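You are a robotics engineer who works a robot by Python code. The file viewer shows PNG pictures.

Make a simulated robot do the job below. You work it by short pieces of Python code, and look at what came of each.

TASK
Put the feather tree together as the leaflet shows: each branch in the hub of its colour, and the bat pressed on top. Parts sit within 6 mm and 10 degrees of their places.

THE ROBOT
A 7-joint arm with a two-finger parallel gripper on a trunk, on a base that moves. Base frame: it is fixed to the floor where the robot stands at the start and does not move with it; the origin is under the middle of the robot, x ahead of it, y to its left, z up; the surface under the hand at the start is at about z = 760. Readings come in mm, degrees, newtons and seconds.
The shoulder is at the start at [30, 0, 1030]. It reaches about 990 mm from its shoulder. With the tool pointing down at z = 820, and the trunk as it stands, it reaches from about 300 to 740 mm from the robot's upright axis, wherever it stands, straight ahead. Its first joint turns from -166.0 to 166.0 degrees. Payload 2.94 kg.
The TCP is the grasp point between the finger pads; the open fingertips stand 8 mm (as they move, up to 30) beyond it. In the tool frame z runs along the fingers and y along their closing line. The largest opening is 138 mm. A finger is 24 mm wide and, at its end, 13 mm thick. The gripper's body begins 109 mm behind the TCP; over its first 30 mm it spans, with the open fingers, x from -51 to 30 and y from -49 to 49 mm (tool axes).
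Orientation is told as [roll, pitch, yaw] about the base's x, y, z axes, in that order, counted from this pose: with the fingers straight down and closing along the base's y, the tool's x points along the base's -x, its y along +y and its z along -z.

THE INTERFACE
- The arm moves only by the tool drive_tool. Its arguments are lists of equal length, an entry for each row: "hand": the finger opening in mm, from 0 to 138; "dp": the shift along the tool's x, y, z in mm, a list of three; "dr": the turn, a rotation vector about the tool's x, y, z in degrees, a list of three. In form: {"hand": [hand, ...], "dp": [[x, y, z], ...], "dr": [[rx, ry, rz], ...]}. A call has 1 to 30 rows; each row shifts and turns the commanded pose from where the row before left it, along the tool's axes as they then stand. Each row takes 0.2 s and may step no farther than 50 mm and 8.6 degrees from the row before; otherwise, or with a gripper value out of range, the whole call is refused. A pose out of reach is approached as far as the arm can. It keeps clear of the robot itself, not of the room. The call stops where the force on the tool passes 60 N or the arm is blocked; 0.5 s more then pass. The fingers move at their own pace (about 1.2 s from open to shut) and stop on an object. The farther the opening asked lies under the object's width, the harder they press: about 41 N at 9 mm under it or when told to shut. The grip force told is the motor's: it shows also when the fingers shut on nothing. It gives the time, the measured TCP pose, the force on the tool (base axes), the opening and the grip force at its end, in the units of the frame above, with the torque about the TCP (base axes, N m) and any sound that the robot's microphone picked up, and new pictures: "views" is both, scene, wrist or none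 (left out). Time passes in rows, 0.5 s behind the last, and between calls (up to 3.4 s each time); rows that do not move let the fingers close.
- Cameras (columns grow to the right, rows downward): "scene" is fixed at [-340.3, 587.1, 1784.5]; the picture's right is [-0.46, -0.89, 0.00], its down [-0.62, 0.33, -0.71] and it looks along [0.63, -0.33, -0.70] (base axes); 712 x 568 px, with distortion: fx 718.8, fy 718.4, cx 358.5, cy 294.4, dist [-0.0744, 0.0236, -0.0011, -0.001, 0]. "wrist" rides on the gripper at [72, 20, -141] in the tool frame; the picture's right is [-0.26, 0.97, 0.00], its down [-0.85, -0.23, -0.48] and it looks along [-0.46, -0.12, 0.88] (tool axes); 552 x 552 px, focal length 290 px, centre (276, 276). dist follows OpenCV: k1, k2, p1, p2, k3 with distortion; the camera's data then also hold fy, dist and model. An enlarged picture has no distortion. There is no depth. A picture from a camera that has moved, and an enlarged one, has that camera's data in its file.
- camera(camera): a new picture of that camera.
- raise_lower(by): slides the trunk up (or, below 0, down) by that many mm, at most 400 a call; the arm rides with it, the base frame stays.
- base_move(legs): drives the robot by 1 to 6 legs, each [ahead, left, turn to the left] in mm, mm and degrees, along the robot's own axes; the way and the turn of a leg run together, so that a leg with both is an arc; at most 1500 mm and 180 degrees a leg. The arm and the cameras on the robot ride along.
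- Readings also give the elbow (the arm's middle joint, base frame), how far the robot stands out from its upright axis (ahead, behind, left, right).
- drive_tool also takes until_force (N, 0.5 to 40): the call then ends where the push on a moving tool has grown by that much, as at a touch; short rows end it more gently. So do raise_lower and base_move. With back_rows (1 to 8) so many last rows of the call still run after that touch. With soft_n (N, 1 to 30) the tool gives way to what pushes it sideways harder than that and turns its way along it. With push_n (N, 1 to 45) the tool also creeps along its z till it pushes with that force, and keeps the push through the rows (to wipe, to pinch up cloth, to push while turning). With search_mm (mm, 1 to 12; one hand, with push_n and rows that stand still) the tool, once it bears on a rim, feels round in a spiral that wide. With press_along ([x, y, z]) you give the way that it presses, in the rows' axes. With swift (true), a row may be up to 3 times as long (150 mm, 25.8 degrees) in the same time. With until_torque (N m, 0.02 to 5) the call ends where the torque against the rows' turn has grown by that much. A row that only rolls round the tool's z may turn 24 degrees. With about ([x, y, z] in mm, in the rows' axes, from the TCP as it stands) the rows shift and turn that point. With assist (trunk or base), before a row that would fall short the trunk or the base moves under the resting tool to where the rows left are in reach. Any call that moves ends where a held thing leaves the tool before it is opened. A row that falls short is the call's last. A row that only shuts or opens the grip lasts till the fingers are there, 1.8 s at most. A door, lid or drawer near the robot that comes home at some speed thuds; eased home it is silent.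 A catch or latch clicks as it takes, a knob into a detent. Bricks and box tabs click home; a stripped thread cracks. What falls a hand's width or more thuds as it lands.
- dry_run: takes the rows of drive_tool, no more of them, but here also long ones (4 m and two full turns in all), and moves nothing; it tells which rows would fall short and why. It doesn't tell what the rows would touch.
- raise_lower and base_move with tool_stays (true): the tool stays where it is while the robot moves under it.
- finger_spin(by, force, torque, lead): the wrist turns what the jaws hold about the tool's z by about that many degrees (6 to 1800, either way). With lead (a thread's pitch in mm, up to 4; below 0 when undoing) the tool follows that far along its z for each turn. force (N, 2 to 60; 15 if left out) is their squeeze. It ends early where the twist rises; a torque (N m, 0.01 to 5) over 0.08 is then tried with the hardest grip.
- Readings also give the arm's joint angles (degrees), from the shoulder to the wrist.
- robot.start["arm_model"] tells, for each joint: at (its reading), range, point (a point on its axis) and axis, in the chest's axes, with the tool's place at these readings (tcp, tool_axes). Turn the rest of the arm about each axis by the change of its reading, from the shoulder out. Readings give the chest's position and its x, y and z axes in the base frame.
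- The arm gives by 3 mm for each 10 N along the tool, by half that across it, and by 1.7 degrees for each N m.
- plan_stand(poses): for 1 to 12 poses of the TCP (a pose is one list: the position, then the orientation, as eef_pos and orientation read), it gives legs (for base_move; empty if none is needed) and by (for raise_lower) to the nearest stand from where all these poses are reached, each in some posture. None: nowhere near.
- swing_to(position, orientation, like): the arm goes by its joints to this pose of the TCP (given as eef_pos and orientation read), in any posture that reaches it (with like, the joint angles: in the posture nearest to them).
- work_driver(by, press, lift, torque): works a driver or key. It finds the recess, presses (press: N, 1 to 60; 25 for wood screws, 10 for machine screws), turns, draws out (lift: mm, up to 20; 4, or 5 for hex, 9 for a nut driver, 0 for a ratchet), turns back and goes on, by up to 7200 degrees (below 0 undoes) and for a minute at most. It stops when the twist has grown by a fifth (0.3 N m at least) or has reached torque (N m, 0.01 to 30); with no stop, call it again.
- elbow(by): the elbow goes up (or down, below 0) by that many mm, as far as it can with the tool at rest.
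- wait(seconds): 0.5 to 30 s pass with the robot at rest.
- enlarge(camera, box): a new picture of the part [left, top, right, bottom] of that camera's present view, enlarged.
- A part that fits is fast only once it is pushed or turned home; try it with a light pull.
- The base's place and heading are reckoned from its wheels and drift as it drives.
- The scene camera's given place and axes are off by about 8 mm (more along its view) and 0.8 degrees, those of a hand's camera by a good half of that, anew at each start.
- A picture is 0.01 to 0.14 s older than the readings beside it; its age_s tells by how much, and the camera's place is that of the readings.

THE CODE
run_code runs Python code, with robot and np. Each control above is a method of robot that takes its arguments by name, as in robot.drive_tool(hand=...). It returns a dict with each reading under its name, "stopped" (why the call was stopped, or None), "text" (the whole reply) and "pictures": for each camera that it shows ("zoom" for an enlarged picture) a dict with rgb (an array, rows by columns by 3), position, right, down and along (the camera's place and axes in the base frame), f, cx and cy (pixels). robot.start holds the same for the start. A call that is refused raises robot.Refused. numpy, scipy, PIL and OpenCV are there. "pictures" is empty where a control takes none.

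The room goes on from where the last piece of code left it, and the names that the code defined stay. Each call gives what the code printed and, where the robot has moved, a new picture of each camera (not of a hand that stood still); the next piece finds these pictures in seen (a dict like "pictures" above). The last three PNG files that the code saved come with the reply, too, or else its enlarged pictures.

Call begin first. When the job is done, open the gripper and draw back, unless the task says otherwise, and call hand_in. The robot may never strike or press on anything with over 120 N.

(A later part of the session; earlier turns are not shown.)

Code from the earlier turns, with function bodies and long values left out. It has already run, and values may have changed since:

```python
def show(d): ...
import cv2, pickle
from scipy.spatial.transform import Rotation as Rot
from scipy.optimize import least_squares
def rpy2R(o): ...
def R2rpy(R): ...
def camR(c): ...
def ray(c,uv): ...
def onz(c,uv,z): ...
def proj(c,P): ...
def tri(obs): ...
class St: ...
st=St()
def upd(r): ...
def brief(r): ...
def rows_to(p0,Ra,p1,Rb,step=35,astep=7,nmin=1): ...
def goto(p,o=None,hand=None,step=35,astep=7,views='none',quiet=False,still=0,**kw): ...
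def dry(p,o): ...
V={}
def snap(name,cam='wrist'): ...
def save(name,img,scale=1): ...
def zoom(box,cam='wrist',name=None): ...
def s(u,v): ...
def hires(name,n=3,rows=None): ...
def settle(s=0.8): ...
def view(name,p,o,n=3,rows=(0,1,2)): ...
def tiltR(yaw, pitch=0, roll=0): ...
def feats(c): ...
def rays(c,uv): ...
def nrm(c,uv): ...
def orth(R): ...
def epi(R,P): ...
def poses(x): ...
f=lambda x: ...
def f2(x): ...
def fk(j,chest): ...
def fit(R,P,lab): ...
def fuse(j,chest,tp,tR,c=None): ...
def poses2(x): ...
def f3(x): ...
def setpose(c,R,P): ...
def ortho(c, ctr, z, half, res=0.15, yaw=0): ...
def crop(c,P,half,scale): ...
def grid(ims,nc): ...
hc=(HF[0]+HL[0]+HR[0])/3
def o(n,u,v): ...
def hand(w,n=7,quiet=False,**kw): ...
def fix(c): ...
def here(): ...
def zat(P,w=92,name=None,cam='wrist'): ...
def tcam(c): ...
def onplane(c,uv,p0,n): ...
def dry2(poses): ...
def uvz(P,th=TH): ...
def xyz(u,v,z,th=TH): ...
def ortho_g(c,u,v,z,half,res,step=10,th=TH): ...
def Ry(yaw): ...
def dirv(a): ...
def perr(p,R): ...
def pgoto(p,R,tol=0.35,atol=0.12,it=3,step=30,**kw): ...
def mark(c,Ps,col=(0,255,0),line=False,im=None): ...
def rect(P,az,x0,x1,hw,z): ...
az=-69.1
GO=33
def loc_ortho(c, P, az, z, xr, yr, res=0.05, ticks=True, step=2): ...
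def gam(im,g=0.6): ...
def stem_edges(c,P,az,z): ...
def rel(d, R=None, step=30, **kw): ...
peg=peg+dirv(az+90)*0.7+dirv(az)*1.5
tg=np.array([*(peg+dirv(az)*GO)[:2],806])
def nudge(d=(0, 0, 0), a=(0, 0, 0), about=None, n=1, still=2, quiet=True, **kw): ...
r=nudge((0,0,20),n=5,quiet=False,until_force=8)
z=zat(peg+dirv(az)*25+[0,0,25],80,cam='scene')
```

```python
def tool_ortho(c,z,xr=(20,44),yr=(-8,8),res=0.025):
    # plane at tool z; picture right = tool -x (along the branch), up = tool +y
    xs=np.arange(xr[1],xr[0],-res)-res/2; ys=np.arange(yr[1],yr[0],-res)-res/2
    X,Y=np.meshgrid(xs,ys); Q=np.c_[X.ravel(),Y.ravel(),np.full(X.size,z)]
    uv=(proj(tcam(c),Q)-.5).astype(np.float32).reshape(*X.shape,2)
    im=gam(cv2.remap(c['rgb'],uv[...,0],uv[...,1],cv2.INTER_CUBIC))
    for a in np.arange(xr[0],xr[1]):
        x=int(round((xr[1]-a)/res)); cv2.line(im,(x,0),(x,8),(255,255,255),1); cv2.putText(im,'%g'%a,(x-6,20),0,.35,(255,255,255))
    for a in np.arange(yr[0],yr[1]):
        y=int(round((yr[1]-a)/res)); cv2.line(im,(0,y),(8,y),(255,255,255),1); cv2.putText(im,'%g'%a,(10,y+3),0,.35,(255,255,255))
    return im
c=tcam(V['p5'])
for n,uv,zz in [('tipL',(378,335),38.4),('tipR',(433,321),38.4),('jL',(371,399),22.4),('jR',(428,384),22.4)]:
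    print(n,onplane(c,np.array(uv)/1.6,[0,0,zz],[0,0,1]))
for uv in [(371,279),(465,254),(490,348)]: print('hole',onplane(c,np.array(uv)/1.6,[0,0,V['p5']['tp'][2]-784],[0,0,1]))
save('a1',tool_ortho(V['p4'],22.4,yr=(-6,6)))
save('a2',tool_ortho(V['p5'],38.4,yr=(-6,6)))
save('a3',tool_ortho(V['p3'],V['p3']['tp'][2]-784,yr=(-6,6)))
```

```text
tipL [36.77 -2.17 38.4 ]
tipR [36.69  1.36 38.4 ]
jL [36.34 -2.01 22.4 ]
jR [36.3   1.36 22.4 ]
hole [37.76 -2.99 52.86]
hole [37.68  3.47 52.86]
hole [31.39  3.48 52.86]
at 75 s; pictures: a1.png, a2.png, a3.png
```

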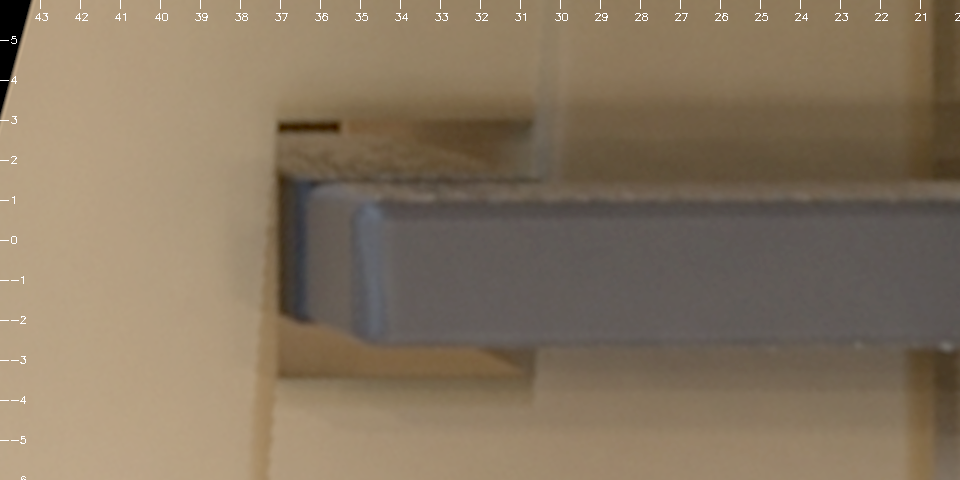

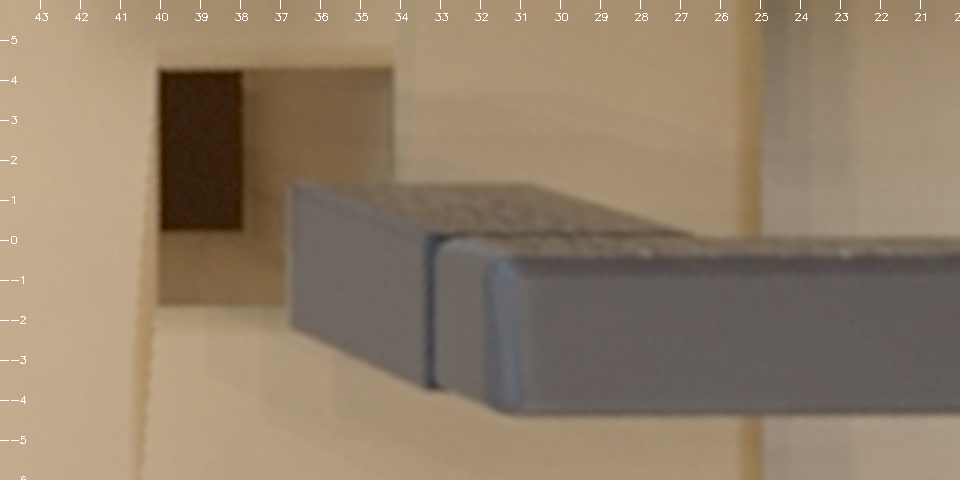

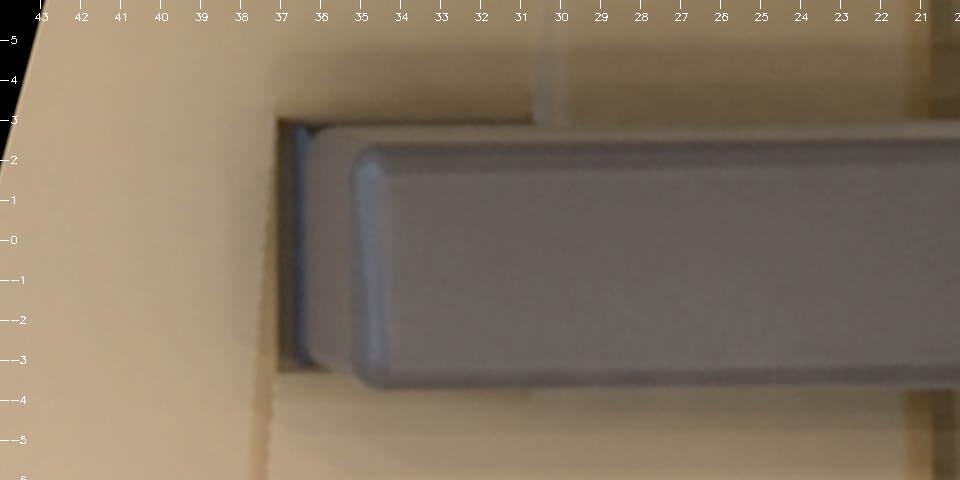

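```python
def toolrot(R,rx=0,ry=0,rz=0): return R@Rot.from_rotvec([rx,ry,rz],degrees=True).as_matrix()
HUB=dict(c=hc.copy(),az=201.2)
def hole(H,k): return H['c']+dirv(H['az']+120*k)*17
T=np.array([33.75,-0.35,38.4]); PIT=-1.3
def place_pose(H,k,gap):
    R=toolrot(Ry(H['az']+120*k),ry=PIT); return hole(H,k)+[0,0,gap]-R@T,R
here()
goto([st.p[0],st.p[1],960],Ry(az),step=20,quiet=True)
p,R=place_pose(HUB,0,55)
goto([470,20,960],Ry(-115),step=20,astep=5,quiet=True)
pgoto(p,R,step=20,astep=5,it=2)
p,R=place_pose(HUB,0,20)
pgoto(p,R,step=10,it=2)
brief(st.last)
z=zat(HUB['c'],110,'q1'); 
im=z['rgb'].copy()
for k in range(3): im=mark(z,rect(hole(HUB,k),HUB['az']+120*k,-3.2,3.2,3.2,HUB['c'][2]),line=True,im=im)
save('a1',im,1.6)
z=zat(HUB['c']+[-10,0,20],80,cam='scene'); save('a2',z['rgb'],1.3)
```

```text
pgoto it 1 err [ 1.02 -0.48 -0.3 ] [ 0.15  0.21 -0.17] F [-0.9, 0.6, 0.2] j [-46.5, 7.8, -36.7, 115.0, 4.9, 59.9, 166.2]
pgoto it 1 err [ 0.01  0.16 -0.32] [-0.02 -0.23 -0.27] F [-0.4, -0.1, 0.4] j [-48.4, 12.1, -40.2, 117.5, 9.3, 55.1, 161.8]
t 87.0 pos [408.3, 81.3, 924.5] ori [0.0, -1.5, -158.5] F [-0.4, -0.1, 0.4] T [0.05, -0.01, 0.01] open 8.0 gf 8.2 stopped None
   > mean force: [-0.18, 0.08, 0.17]
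at 87 s; pictures: scene, wrist, a1.png, a2.png
```

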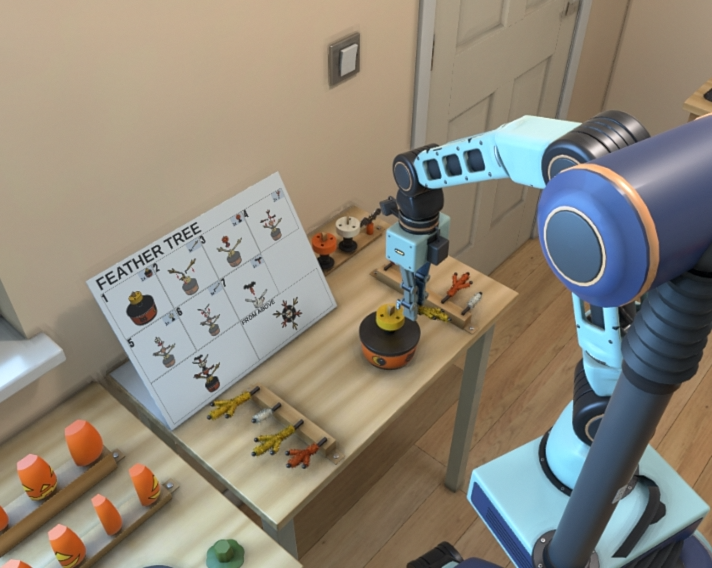

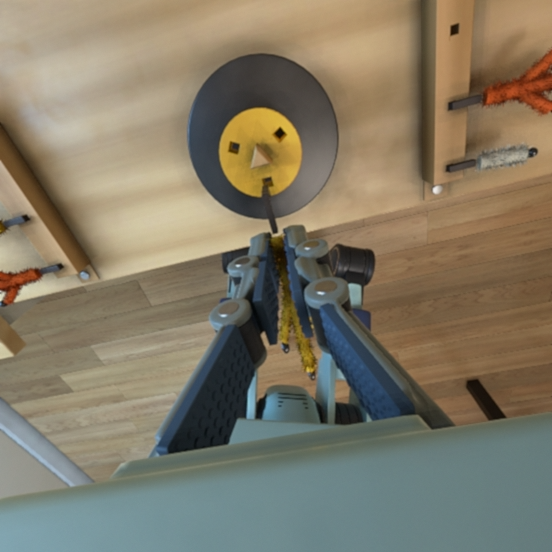

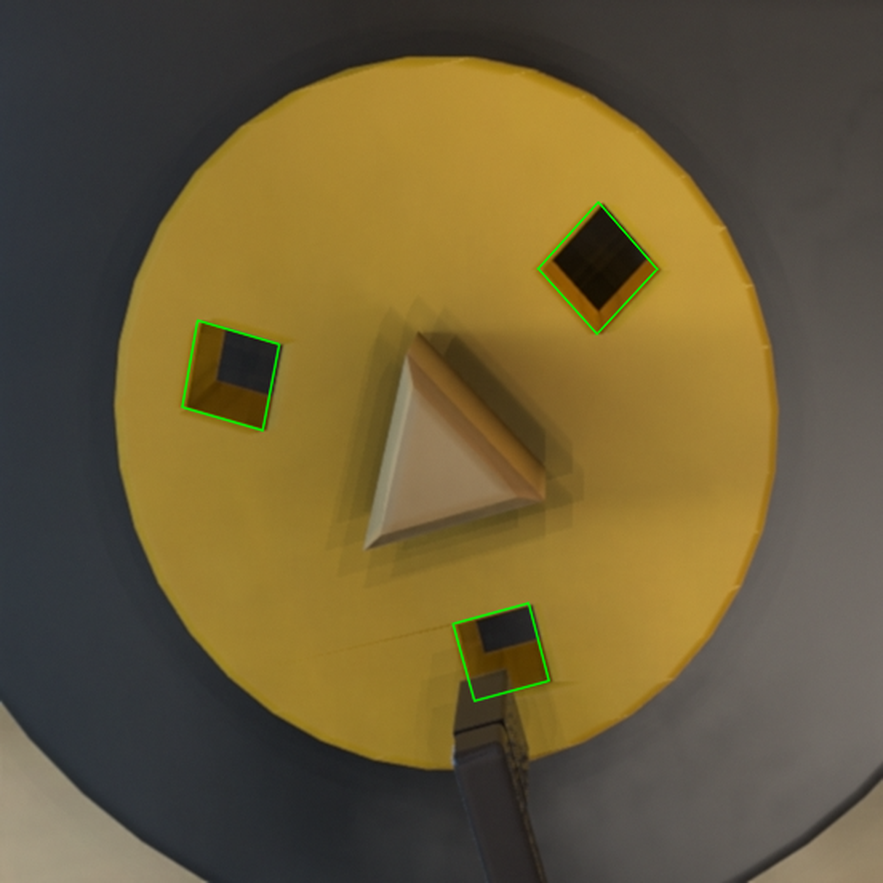

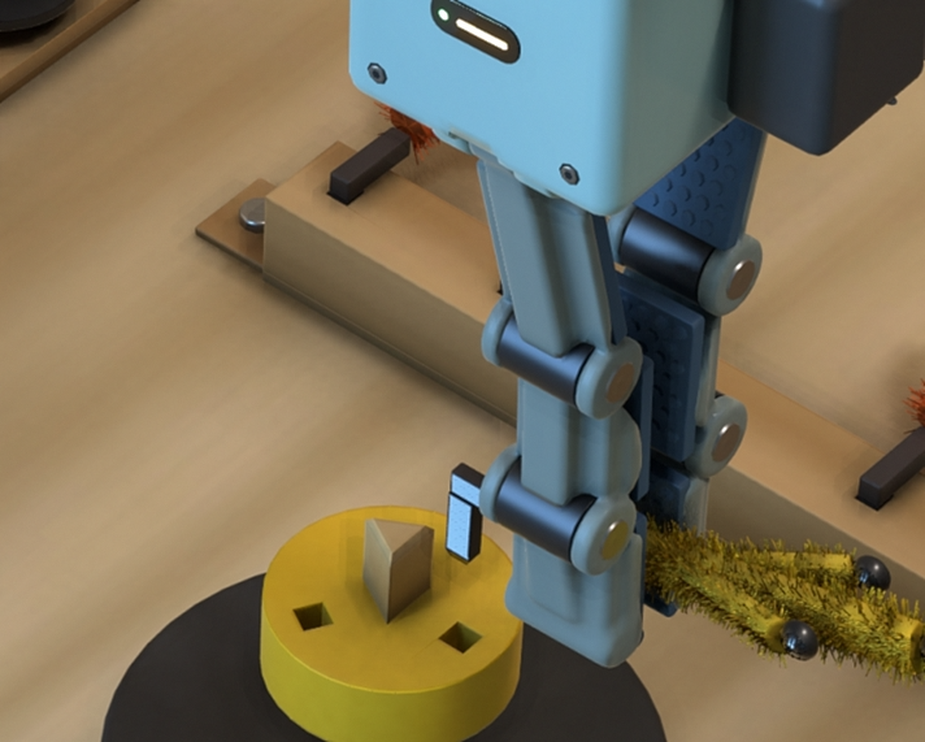

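```python
from scipy.ndimage import map_coordinates, gaussian_filter1d
def samp(c,Q):
    uv=proj(c,Q.reshape(-1,3))-.5
    im=c['rgb'].astype(float)
    return np.stack([map_coordinates(im[...,k],[uv[:,1],uv[:,0]],order=1,mode='nearest') for k in range(3)],-1).reshape(*Q.shape[:-1],3)
def edge_pts(c,P,N,win,tl=0.25):
    # P points, N outward normals (3d, horizontal); strongest colour edge within +-win
    s=np.arange(-win-.3,win+.3,0.025); Tn=np.cross(N,[0,0,1])
    pr=sum(samp(c,P[:,None,:]+t*Tn[:,None,:]+s[None,:,None]*N[:,None,:]) for t in (-tl,0,tl))/3
    g=np.linalg.norm(gaussian_filter1d(pr,3,axis=1,order=1),axis=2); g[:,np.abs(s)>win]=0
    i=g.argmax(1); return P+s[i][:,None]*N, g.max(1)
def fit_hub(c,H,ks=(0,1,2),skip=(),wins=(1.5,0.5,0.35),freez=True,hw=3.2,RAD=26.0,verbose=True,circ=True):
    H=dict(c=H['c'].copy(),az=H['az']); z0=H['c'][2]
    def model(H):
        P=[];N=[]
        for k in ks:
            a=H['az']+120*k
            for e in range(4):
                if (k,e) in skip: continue
                n=dirv(a+90*e);t=dirv(a+90*e+90)
                for s_ in np.linspace(-2.4,2.4,7): P.append(hole(H,k)+n*hw+t*s_);N.append(n)
        nh=len(P)
        if circ:
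            for a in np.arange(0,360,6): P.append(H['c']+dirv(H['az']+a)*RAD);N.append(dirv(H['az']+a))
        return np.array(P),np.array(N),nh
    for win in wins:
        P,N,nh=model(H); E,g=edge_pts(c,P,N,win); uv=proj(c,E); w=np.where(g>0.6,1.,0.); w[nh:]*=0.3
        D=np.array([ray(c,q)[1] for q in uv]);o_=c['position']
        def f(x):
            G=dict(c=H['c']+x[:3],az=H['az']+x[3]); P,N,_=model(G)
            Q=o_+D*((G['c'][2]-o_[2])/D[:,2])[:,None]
            r_=((Q-P)*N).sum(1); r_[:nh]-=x[4]; r_[nh:]-=x[5]
            return np.r_[r_*w,(G['c'][2]-z0)*(0.03 if freez else 1),x[4]*.2,x[5]*.2]
        s=least_squares(f,np.zeros(6),loss='cauchy',f_scale=max(0.05,win/8))
        H=dict(c=H['c']+s.x[:3],az=H['az']+s.x[3])
    if verbose: print('hub',H['c'],round(H['az'],2),'dh,dR',s.x[4:],'med',np.median(np.abs(s.fun[:nh])).round(3))
    return H
def hub_overlay(z,H):
    im=z['rgb'].copy()
    for k in range(3): im=mark(z,rect(hole(H,k),H['az']+120*k,-3.2,3.2,3.2,H['c'][2]),line=True,im=im)
    return im
def peg_err(c,H,k):
    tip=c['tp']+c['tR']@T; d=hole(H,k)-tip; Rw=place_pose(H,k,0)[1]
    a=Rot.from_matrix(Rw@c['tR'].T).as_rotvec(degrees=True)
    print('  to hole (along,left,z)',np.array([d@dirv(H['az']+120*k),d@dirv(H['az']+120*k+90),d[2]]),'rot',a)
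    return d,a
H1=fit_hub(V['q1'],HUB); H1=fit_hub(V['q1'],HUB,freez=False)
d,a=peg_err(V['q1'],H1,0)
nudge(d+[0,0,4],a,about=T,n=4); settle()
z=zat(HUB['c'],110,'q2'); H2=fit_hub(z,HUB); H2=fit_hub(z,HUB,freez=False); d,a=peg_err(z,H2,0)
z=zat(hole(HUB,0),92,'q2b'); save('a1',tool_ortho(z,38.4,yr=(-6,6)))
z=zat(HUB['c']+[-10,0,20],80,cam='scene'); save('a2',z['rgb'],1.3)
```

```text
hub [454.14  98.74 865.21] 201.09 dh,dR [-0.02 -0.02] med 0.012
hub [454.13  98.74 865.1 ] 201.1 dh,dR [-0.02 -0.  ] med 0.013
  to hole (along,left,z) [ -0.07   0.34 -20.17] rot [-0.02 -0.23 -0.37]
hub [454.77  98.74 864.86] 201.11 dh,dR [-0.02 -0.03] med 0.018
hub [454.77  98.74 864.89] 201.13 dh,dR [-0.02 -0.03] med 0.016
  to hole (along,left,z) [-0.26  0.28 -4.23] rot [-0.06 -0.24  0.14]
at 89 s; pictures: scene, wrist, a1.png, a2.png
```

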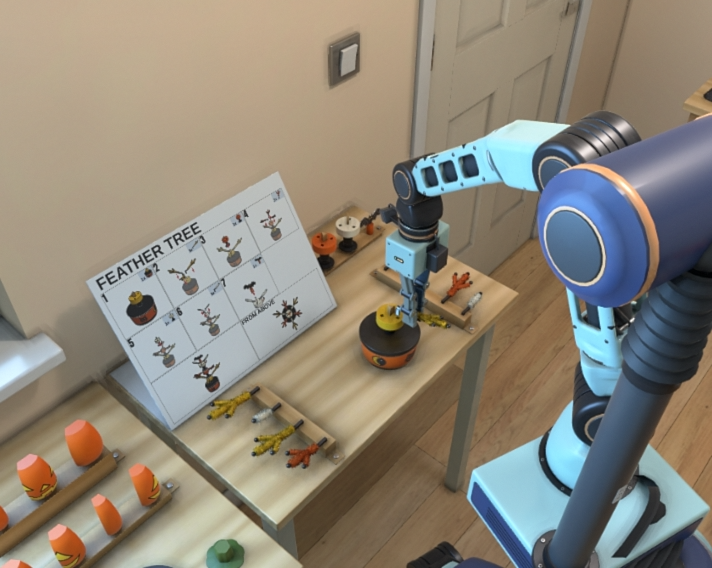

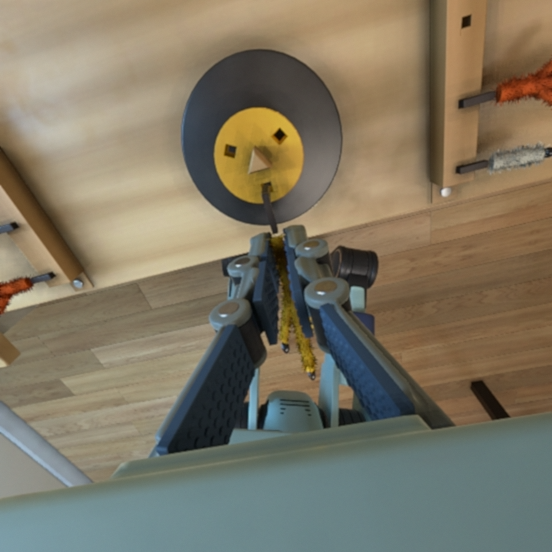

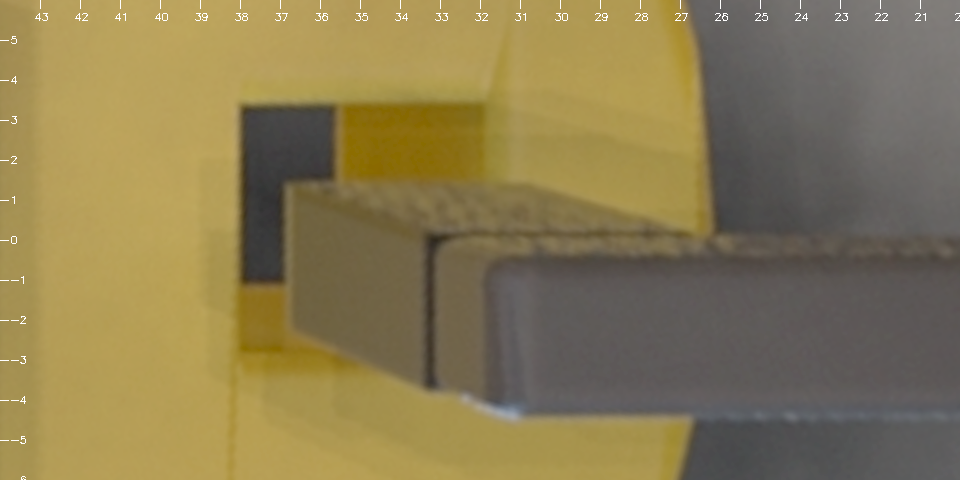

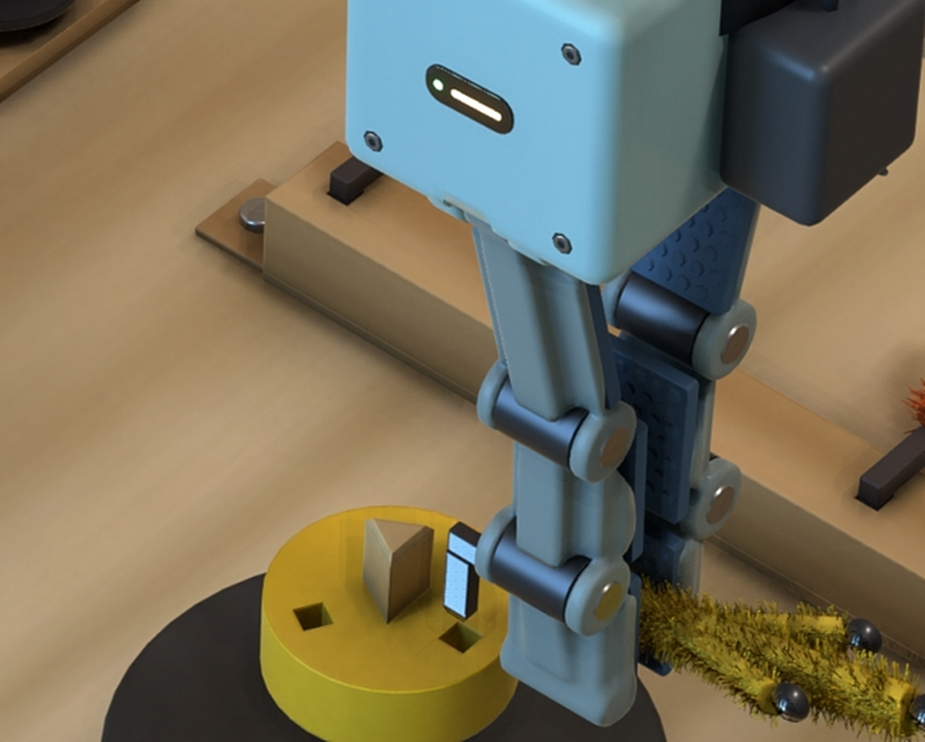

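```python
T=np.array([33.83,-0.35,38.4])
def servo(H,k,gap,tol=0.07,it=5,**kw):
    for i in range(it):
        z=zat(H['c'],110,'sv'); G=fit_hub(z,H,freez=True,verbose=False,**kw); d,a=peg_err(z,G,k)
        if np.hypot(*d[:2])<tol and abs(d[2]+gap)<0.6 and np.abs(a).max()<0.4: break
        if i==it-1: break
        a=np.where(np.abs(a)>0.25,a,0)
        nudge(d+[0,0,gap],a,about=T,n=2); settle(0.6)
    return G,d
G,d=servo(HUB,0,1.5)
z=zat(hole(HUB,0),92,'q2b'); save('a1',tool_ortho(z,38.4,yr=(-6,6)))
z=zat(HUB['c']+[-10,0,20],80,cam='scene'); save('a2',z['rgb'],1.3)
```

```text
to hole (along,left,z) [-0.18  0.27 -4.26] rot [-0.06 -0.24  0.12]
  to hole (along,left,z) [-0.11  0.27 -1.7 ] rot [-0.08 -0.26  0.14]
  to hole (along,left,z) [-0.55  0.83 -1.83] rot [0.16 0.21 0.13]
  to hole (along,left,z) [ 0.36 -0.43 -0.4 ] rot [0.16 0.14 0.11]
  to hole (along,left,z) [ 1.2   0.22 -1.11] rot [0.14 0.13 0.14]
at 95 s; pictures: scene, wrist, a1.png, a2.png
```

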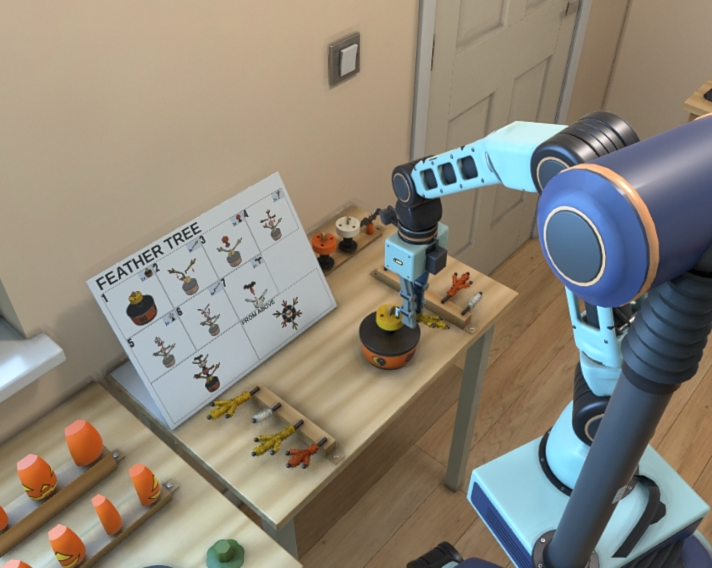

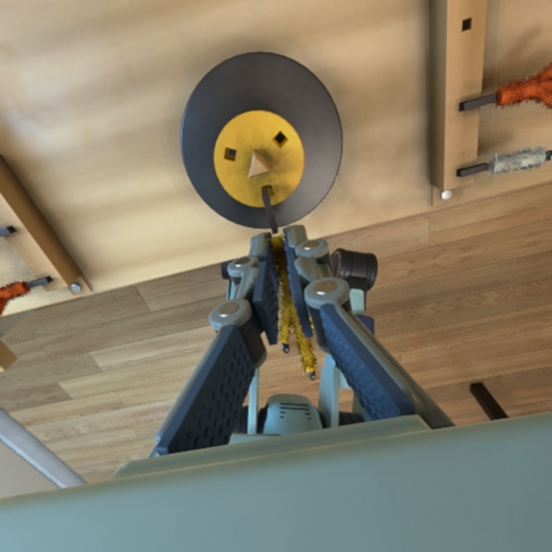

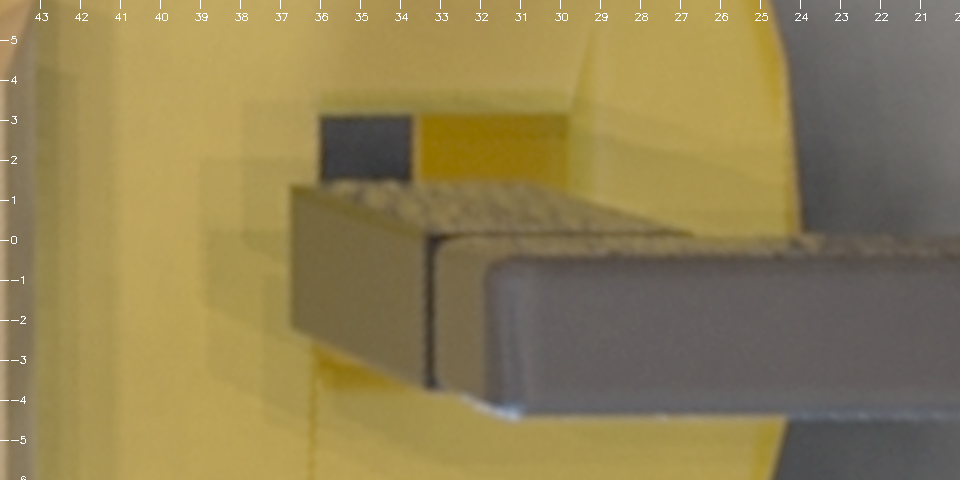

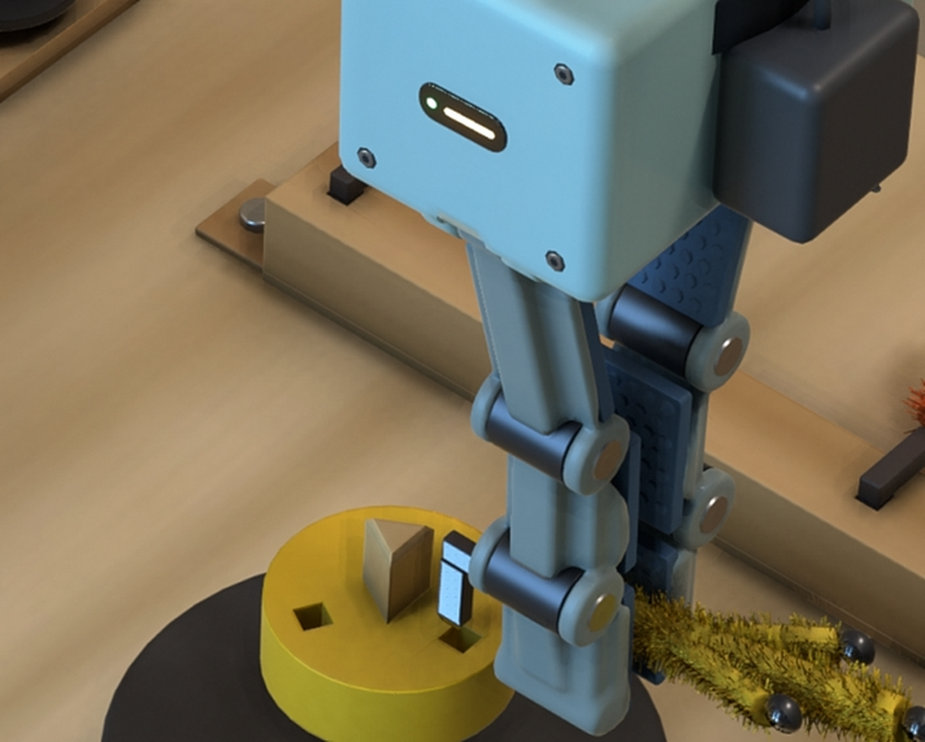

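```python
def meas(H,k,**kw):
    z=zat(H['c'],110,'sv'); G=fit_hub(z,H,freez=True,verbose=False,**kw)
    tip=z['tp']+z['tR']@T; d=tip-hole(G,k); Rw=place_pose(G,k,0)[1]
    a=Rot.from_matrix(z['tR']@Rw.T).as_rotvec(degrees=True)
    return d,a,G
def pm(lab):
    d,a,G=meas(HUB,0); print(lab,'tip-hole',d,'rot',a,'j',st.last['joint angles'],st.last['chest position'],'eef',st.last['eef_pos']); return d
nudge((0,0,5),n=2);settle(0.6);pm('up')
for i in range(2): nudge((0,0,0),n=1);settle(0.6);pm('zero')
for i in range(5): nudge((0.2,0,0),n=1);settle(0.6);pm('+x.2')
for i in range(5): nudge((-0.2,0,0),n=1);settle(0.6);pm('-x.2')
for i in range(4): nudge((0,0.2,0),n=1);settle(0.6);pm('+y.2')
for i in range(4): nudge((0,-0.2,0),n=1);settle(0.6);pm('-y.2')
```

```text
up tip-hole [ 0.36 -0.68  6.29] rot [-0.2  -0.16 -0.12] j [-48.1, 13.3, -39.9, 118.9, 10.1, 52.4, 161.6] [0.3, 0.1, 1029.1] eef [408.8, 81.5, 910.0]
zero tip-hole [ 0.34 -0.67  6.32] rot [-0.19 -0.16 -0.13] j [-48.1, 13.3, -39.9, 118.9, 10.1, 52.4, 161.6] [0.3, 0.1, 1029.1] eef [408.8, 81.5, 910.0]
zero tip-hole [ 0.34 -0.67  6.3 ] rot [-0.19 -0.16 -0.13] j [-48.1, 13.3, -39.9, 118.9, 10.1, 52.4, 161.6] [0.3, 0.1, 1029.1] eef [408.8, 81.5, 910.0]
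+x.2 tip-hole [ 0.34 -0.68  6.31] rot [-0.19 -0.16 -0.12] j [-48.1, 13.3, -39.9, 118.9, 10.1, 52.4, 161.6] [0.3, 0.1, 1029.1] eef [408.8, 81.5, 910.0]
+x.2 tip-hole [ 0.35 -0.68  6.31] rot [-0.19 -0.16 -0.13] j [-48.1, 13.3, -39.9, 118.9, 10.1, 52.4, 161.6] [0.3, 0.1, 1029.1] eef [408.8, 81.5, 910.0]
+x.2 tip-hole [ 0.34 -0.68  6.33] rot [-0.2  -0.16 -0.12] j [-48.1, 13.3, -39.9, 118.9, 10.1, 52.4, 161.6] [0.3, 0.1, 1029.1] eef [408.8, 81.5, 910.0]
+x.2 tip-hole [0.79 0.23 7.32] rot [-0.18 -0.16 -0.13] j [-48.1, 13.3, -39.9, 118.7, 10.1, 52.6, 161.7] [0.3, 0.1, 1029.1] eef [408.9, 82.1, 912.3]
+x.2 tip-hole [ 1.67 -0.21  6.3 ] rot [-0.16 -0.16 -0.12] j [-48.0, 13.5, -39.8, 118.6, 10.3, 52.5, 161.5] [0.3, 0.1, 1029.1] eef [408.0, 80.5, 910.7]
-x.2 tip-hole [ 1.69 -0.24  7.42] rot [-0.16 -0.16 -0.12] j [-48.0, 13.4, -39.8, 118.6, 10.2, 52.6, 161.6] [0.3, 0.1, 1029.1] eef [408.7, 81.0, 911.6]
-x.2 tip-hole [0.8  0.25 7.28] rot [-0.15 -0.15 -0.14] j [-48.1, 13.3, -39.8, 118.7, 10.1, 52.6, 161.8] [0.3, 0.1, 1029.1] eef [409.2, 81.8, 910.4]
-x.2 tip-hole [0.78 0.23 7.28] rot [-0.15 -0.15 -0.13] j [-48.1, 13.3, -39.8, 118.7, 10.1, 52.6, 161.8] [0.3, 0.1, 1029.1] eef [409.2, 81.7, 910.4]
-x.2 tip-hole [ 0.31 -0.64  7.24] rot [-0.18 -0.2  -0.12] j [-48.1, 13.2, -39.9, 118.8, 10.0, 52.5, 161.7] [0.3, 0.1, 1029.1] eef [407.7, 80.0, 911.1]
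-x.2 tip-hole [ 0.31 -0.64  7.23] rot [-0.17 -0.2  -0.12] j [-48.1, 13.2, -39.9, 118.8, 10.0, 52.5, 161.7] [0.3, 0.1, 1029.1] eef [407.7, 80.0, 911.1]
+y.2 tip-hole [ 0.31 -0.65  7.21] rot [-0.17 -0.2  -0.12] j [-48.1, 13.2, -39.9, 118.8, 10.0, 52.5, 161.7] [0.3, 0.1, 1029.1] eef [407.7, 80.0, 911.1]
+y.2 tip-hole [-0.57 -0.15  7.18] rot [-0.17 -0.15 -0.13] j [-48.2, 13.0, -39.9, 119.0, 9.9, 52.5, 161.9] [0.3, 0.1, 1029.1] eef [406.5, 81.8, 910.7]
+y.2 tip-hole [-0.55 -0.17  7.26] rot [-0.17 -0.15 -0.11] j [-48.2, 13.0, -39.9, 119.0, 9.9, 52.5, 161.9] [0.3, 0.1, 1029.1] eef [406.5, 81.8, 910.7]
+y.2 tip-hole [0.78 0.27 7.18] rot [-0.15 -0.19 -0.13] j [-48.1, 13.3, -39.8, 118.7, 10.1, 52.5, 161.8] [0.3, 0.1, 1029.1] eef [408.1, 81.2, 911.8]
-y.2 tip-hole [0.8  0.28 6.2 ] rot [-0.16 -0.17 -0.12] j [-48.1, 13.4, -39.8, 118.8, 10.2, 52.4, 161.7] [0.3, 0.1, 1029.1] eef [407.6, 81.1, 910.3]
-y.2 tip-hole [0.81 0.28 6.19] rot [-0.16 -0.17 -0.13] j [-48.1, 13.4, -39.8, 118.8, 10.2, 52.4, 161.7] [0.3, 0.1, 1029.1] eef [407.6, 81.1, 910.3]
-y.2 tip-hole [ 0.65 -0.13  6.71] rot [-0.16 -0.15 -0.13] j [-48.1, 13.3, -39.8, 118.8, 10.1, 52.5, 161.7] [0.3, 0.1, 1029.1] eef [407.4, 80.7, 910.8]
-y.2 tip-hole [ 0.64 -0.15  6.73] rot [-0.16 -0.15 -0.12] j [-48.1, 13.3, -39.8, 118.8, 10.1, 52.5, 161.7] [0.3, 0.1, 1029.1] eef [407.5, 80.2, 909.7]
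at 123 s; pictures: scene, wrist, 362_zoom.png, 366_zoom.png, 370_zoom.png
```

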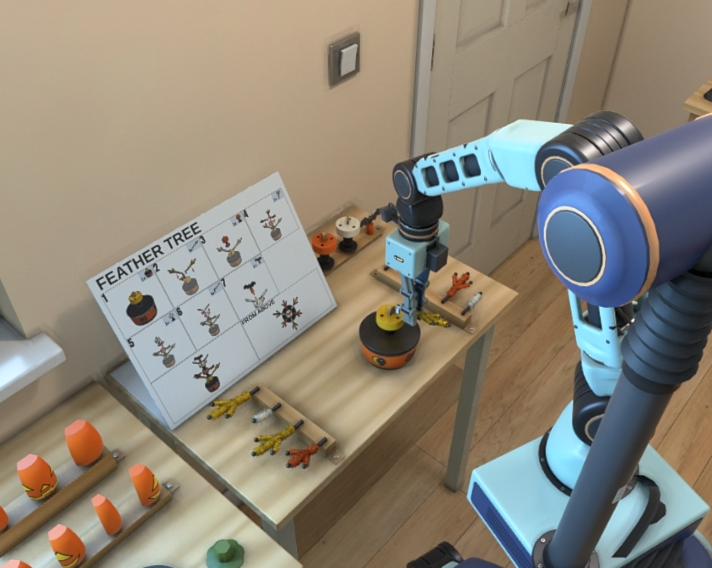

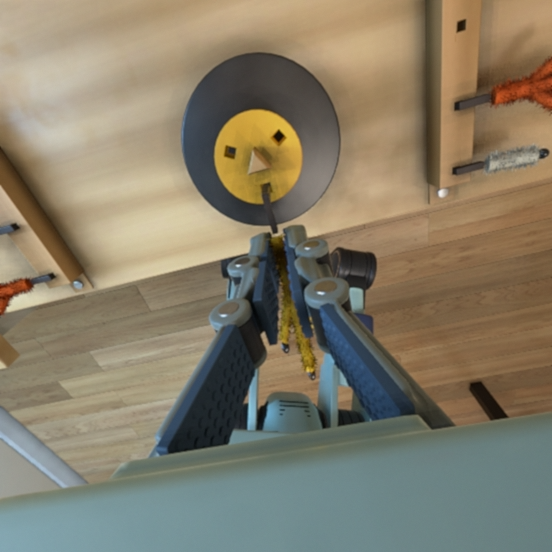

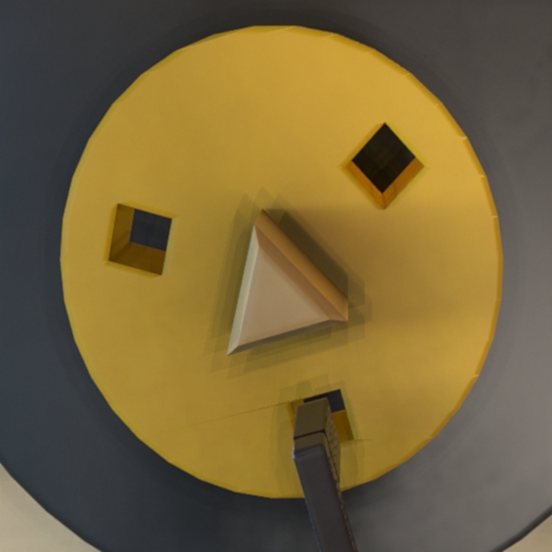

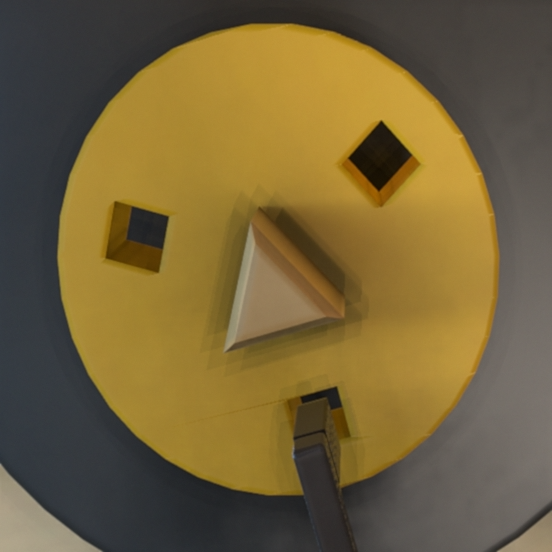

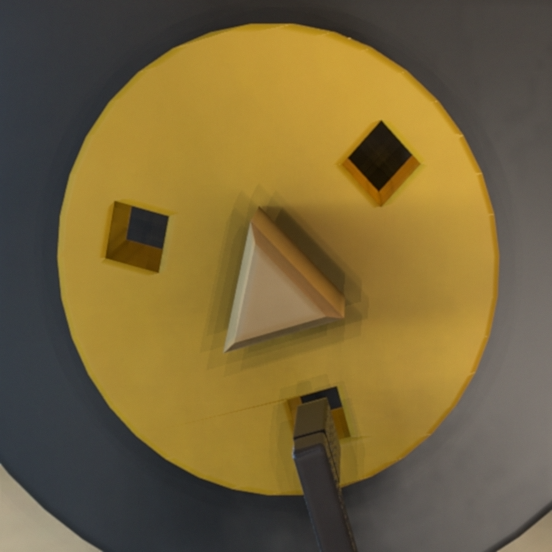

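```python
LA=dirv(63.4);LB=dirv(-26.6)
def pm(lab):
    d,a,G=meas(HUB,0); print(lab,'A,B,z',np.array([d@LA,d@LB,d[2]]),'rot',np.array([a@LA,a@LB,a[2]]),'eef',st.last['eef_pos']); return d
pm('now')
for i in range(6): nudge((0,0,1),n=1,still=0);settle(0.6);pm('+z1 nostill')
for i in range(6): nudge((0,0,-1),n=1,still=2);settle(0.6);pm('-z1 still')
for i in range(2): nudge((0,0,3),n=3,still=2,until_force=3);settle(0.6);pm('+z3 uf')
for i in range(2): nudge((0,0,-3),n=1,still=4);settle(0.6);pm('-z3')
```

```text
now A,B,z [0.16 0.64 6.75] rot [-0.21 -0.08 -0.13] eef [407.5, 80.2, 909.7]
+z1 nostill A,B,z [0.18 0.65 7.74] rot [-0.24 -0.09 -0.12] eef [406.9, 81.2, 911.0]
+z1 nostill A,B,z [0.13 0.58 9.1 ] rot [-0.25 -0.04 -0.13] eef [407.9, 81.3, 913.8]
+z1 nostill A,B,z [ 0.15  0.57 10.07] rot [-0.22 -0.04 -0.13] eef [407.5, 80.9, 911.6]
+z1 nostill A,B,z [ 0.15  0.57 11.02] rot [-0.23 -0.04 -0.13] eef [409.0, 80.2, 915.3]
+z1 nostill A,B,z [ 0.17  0.58 12.02] rot [-0.22 -0.08 -0.13] eef [407.6, 81.3, 914.6]
+z1 nostill A,B,z [ 0.15  0.59 13.  ] rot [-0.25 -0.03 -0.13] eef [408.1, 80.8, 916.5]
-z1 still A,B,z [ 0.14  0.58 12.99] rot [-0.25 -0.03 -0.13] eef [408.1, 80.8, 916.5]
-z1 still A,B,z [-0.36  0.51 11.35] rot [-0.26 -0.03 -0.13] eef [407.1, 80.5, 914.1]
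-z1 still A,B,z [-0.38  0.5  10.37] rot [-0.23 -0.05 -0.13] eef [406.4, 79.9, 914.9]
-z1 still A,B,z [-0.37  0.47  9.28] rot [-0.24 -0.04 -0.12] eef [406.8, 80.7, 913.2]
-z1 still A,B,z [-0.38  0.47  9.27] rot [-0.24 -0.04 -0.13] eef [406.8, 80.7, 913.1]
-z1 still A,B,z [-0.37  0.48  7.24] rot [-0.24 -0.07 -0.12] eef [406.9, 80.4, 911.9]
+z3 uf A,B,z [-0.39  0.42  9.75] rot [-0.22 -0.11 -0.12] eef [408.1, 80.5, 914.2]
+z3 uf A,B,z [-0.48  0.46 12.7 ] rot [-0.26 -0.05 -0.12] eef [407.2, 79.8, 915.6]
-z3 A,B,z [-0.48  0.45  9.74] rot [-0.23 -0.11 -0.12] eef [408.1, 80.7, 914.7]
-z3 A,B,z [0.76 0.57 5.97] rot [-0.21 -0.07 -0.13] eef [408.1, 81.1, 910.2]
at 144 s; pictures: scene, wrist, 429_zoom.png, 433_zoom.png, 437_zoom.png
```

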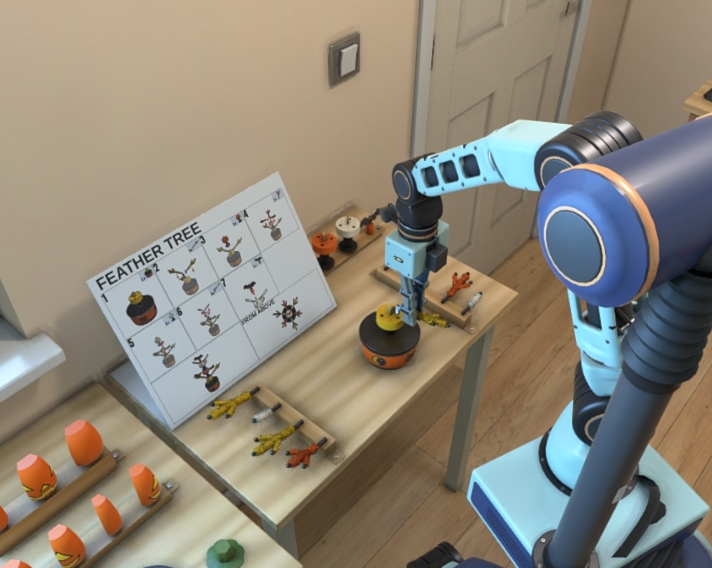

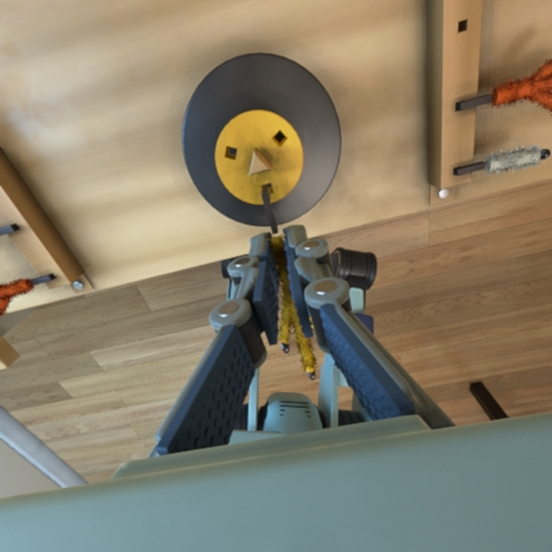

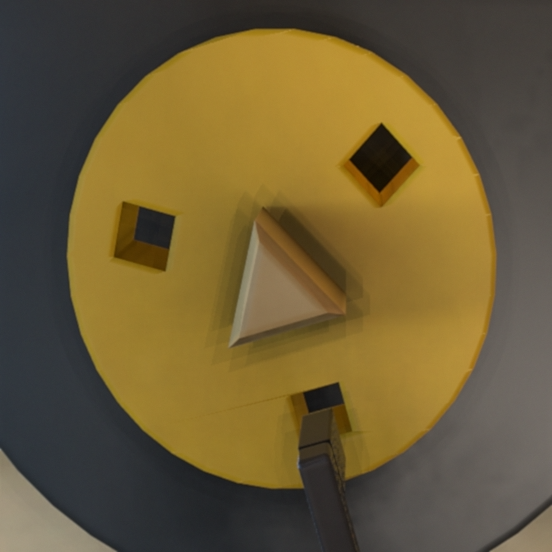

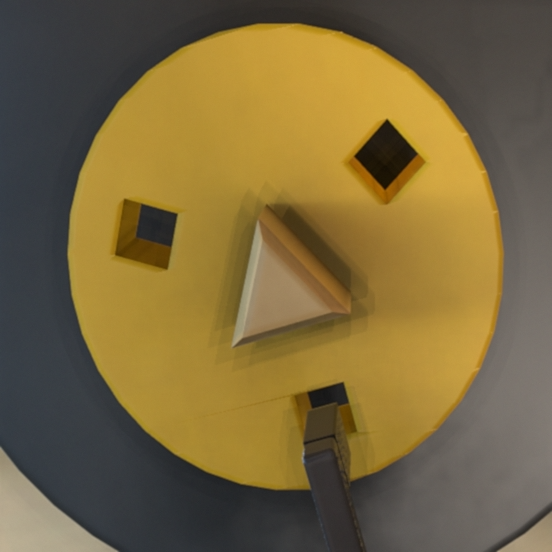

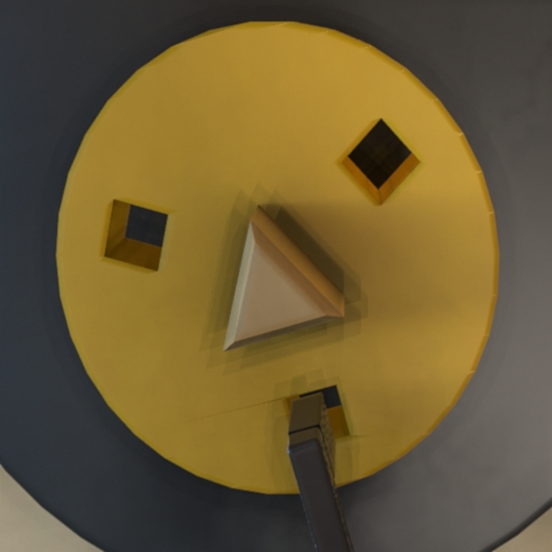

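```python
rng=np.random.default_rng(1)
def path(ds,still=2,**kw):
    dp=[(st.R.T@np.array(d,float)).tolist() for d in ds]+[[0,0,0]]*still
    r=upd(robot.drive_tool(hand=[st.hand]*len(dp),dp=dp,dr=[[0,0,0]]*len(dp),**kw))
    if r['stopped']: brief(r)
    return r
def loc(d,az): return np.array([d@dirv(az),d@dirv(az+90),d[2]])
def land(mfun,az,gap=2.5,tol=0.15,tries=25,verbose=True):
    C=np.zeros(3);ys=[];out=[]
    for i in range(tries):
        d=mfun(); l=loc(d,az); out.append(l)
        if np.abs(l[:2]).max()<tol and abs(l[2]-gap)<1.0 and i>=2 and np.abs((np.mean(ys,0)+C)[:2]).max()<0.35: break
        if i==tries-1: break
        ys.append(d-C); Cn=np.array([0,0,gap])-np.mean(ys,0)
        j=np.r_[rng.normal(0,1.5,2),2.0]
        path([j+(Cn-C),-j],still=1); C=Cn; settle(0.5)
    if verbose: print('land',len(out),' '.join('(%.2f %.2f %.1f)'%tuple(l) for l in out))
    return l
l=land(lambda:meas(HUB,0)[0],201.2)
z=zat(hole(HUB,0),92,'q2b'); save('a1',tool_ortho(z,38.4,yr=(-6,6)))
```

```text
land 25 (-0.95 -0.09 6.0) (-0.30 0.61 3.5) (0.49 1.04 2.3) (0.57 -0.04 2.9) (1.16 -0.77 4.0) (0.40 -0.01 2.5) (-0.42 -0.63 2.6) (-0.33 -0.53 2.3) (-0.67 -0.05 1.9) (-0.38 0.87 2.5) (0.38 0.06 2.6) (-0.08 0.33 2.2) (-1.24 0.72 2.2) (-1.06 0.83 3.4) (-0.08 0.40 2.9) (-0.03 0.35 2.8) (0.17 0.26 2.5) (0.13 -0.56 3.0) (-0.09 -0.72 2.2) (-0.63 -0.04 2.4) (-0.56 -0.10 3.5) (-0.09 0.29 2.1) (0.32 -0.81 2.0) (-0.21 -0.52 2.8) (0.52 0.15 2.3)
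at 175 s; pictures: scene, wrist, a1.png
```

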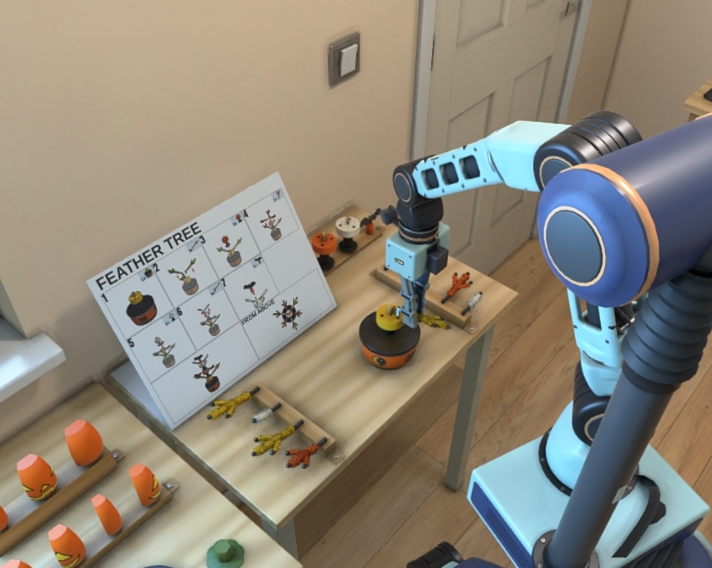

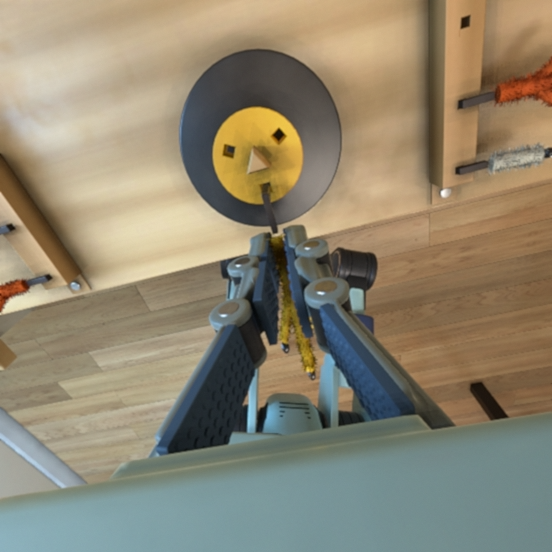

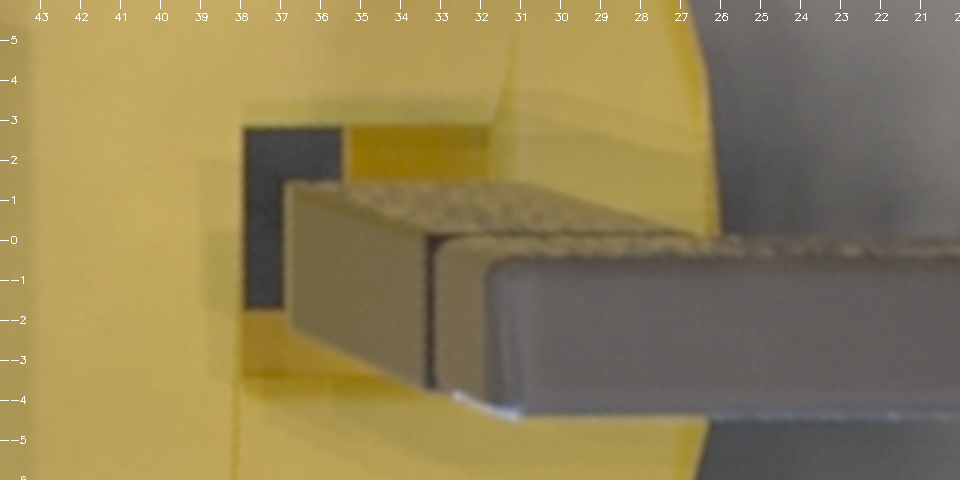

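```python
import itertools
def trim(mfun,az,Tt,tol=0.12,it=6,lam=0.12):
    for i in range(it):
        d,a=mfun()[:2]; l=loc(d,az); print('  trim',l,'rot',loc(a,az))
        if np.abs(l[:2]).max()<tol or i==it-1: break
        arm=st.R@Tt; best=None
        for q in itertools.product((-2,-1,0,1,2),(-2,-1,0,1,2),(-1,0,1)):
            w=0.5*(q[0]*LA+q[1]*LB+np.array([0,0,q[2]]))
            e=loc(d+np.cross(np.radians(w),arm),az)[:2]; cost=np.abs(e).max()**2+lam**2*((a+w)**2).sum()
            if best is None or cost<best[0]: best=(cost,w,e)
        if not best[1].any(): break
        print('    turn',best[1],'expect',best[2]); nudge(a=best[1],still=1); settle(0.5)
    return l
l=trim(lambda:meas(HUB,0),201.2,T)
```

```text
trim [0.51 0.15 2.3 ] rot [ 0.21  0.13 -0.12]
    turn [ 0.89 -0.45 -0.5 ] expect [ 0.01 -0.02]
  trim [0.15 0.07 2.73] rot [-0.38  0.91 -0.62]
    turn [-0.22 -0.45  0.5 ] expect [-0.08  0.03]
  trim [-0.1  -0.04  2.84] rot [-0.07  1.27 -0.11]
at 177 s; pictures: scene, wrist, 541_zoom.png, 545_zoom.png, 549_zoom.png
```

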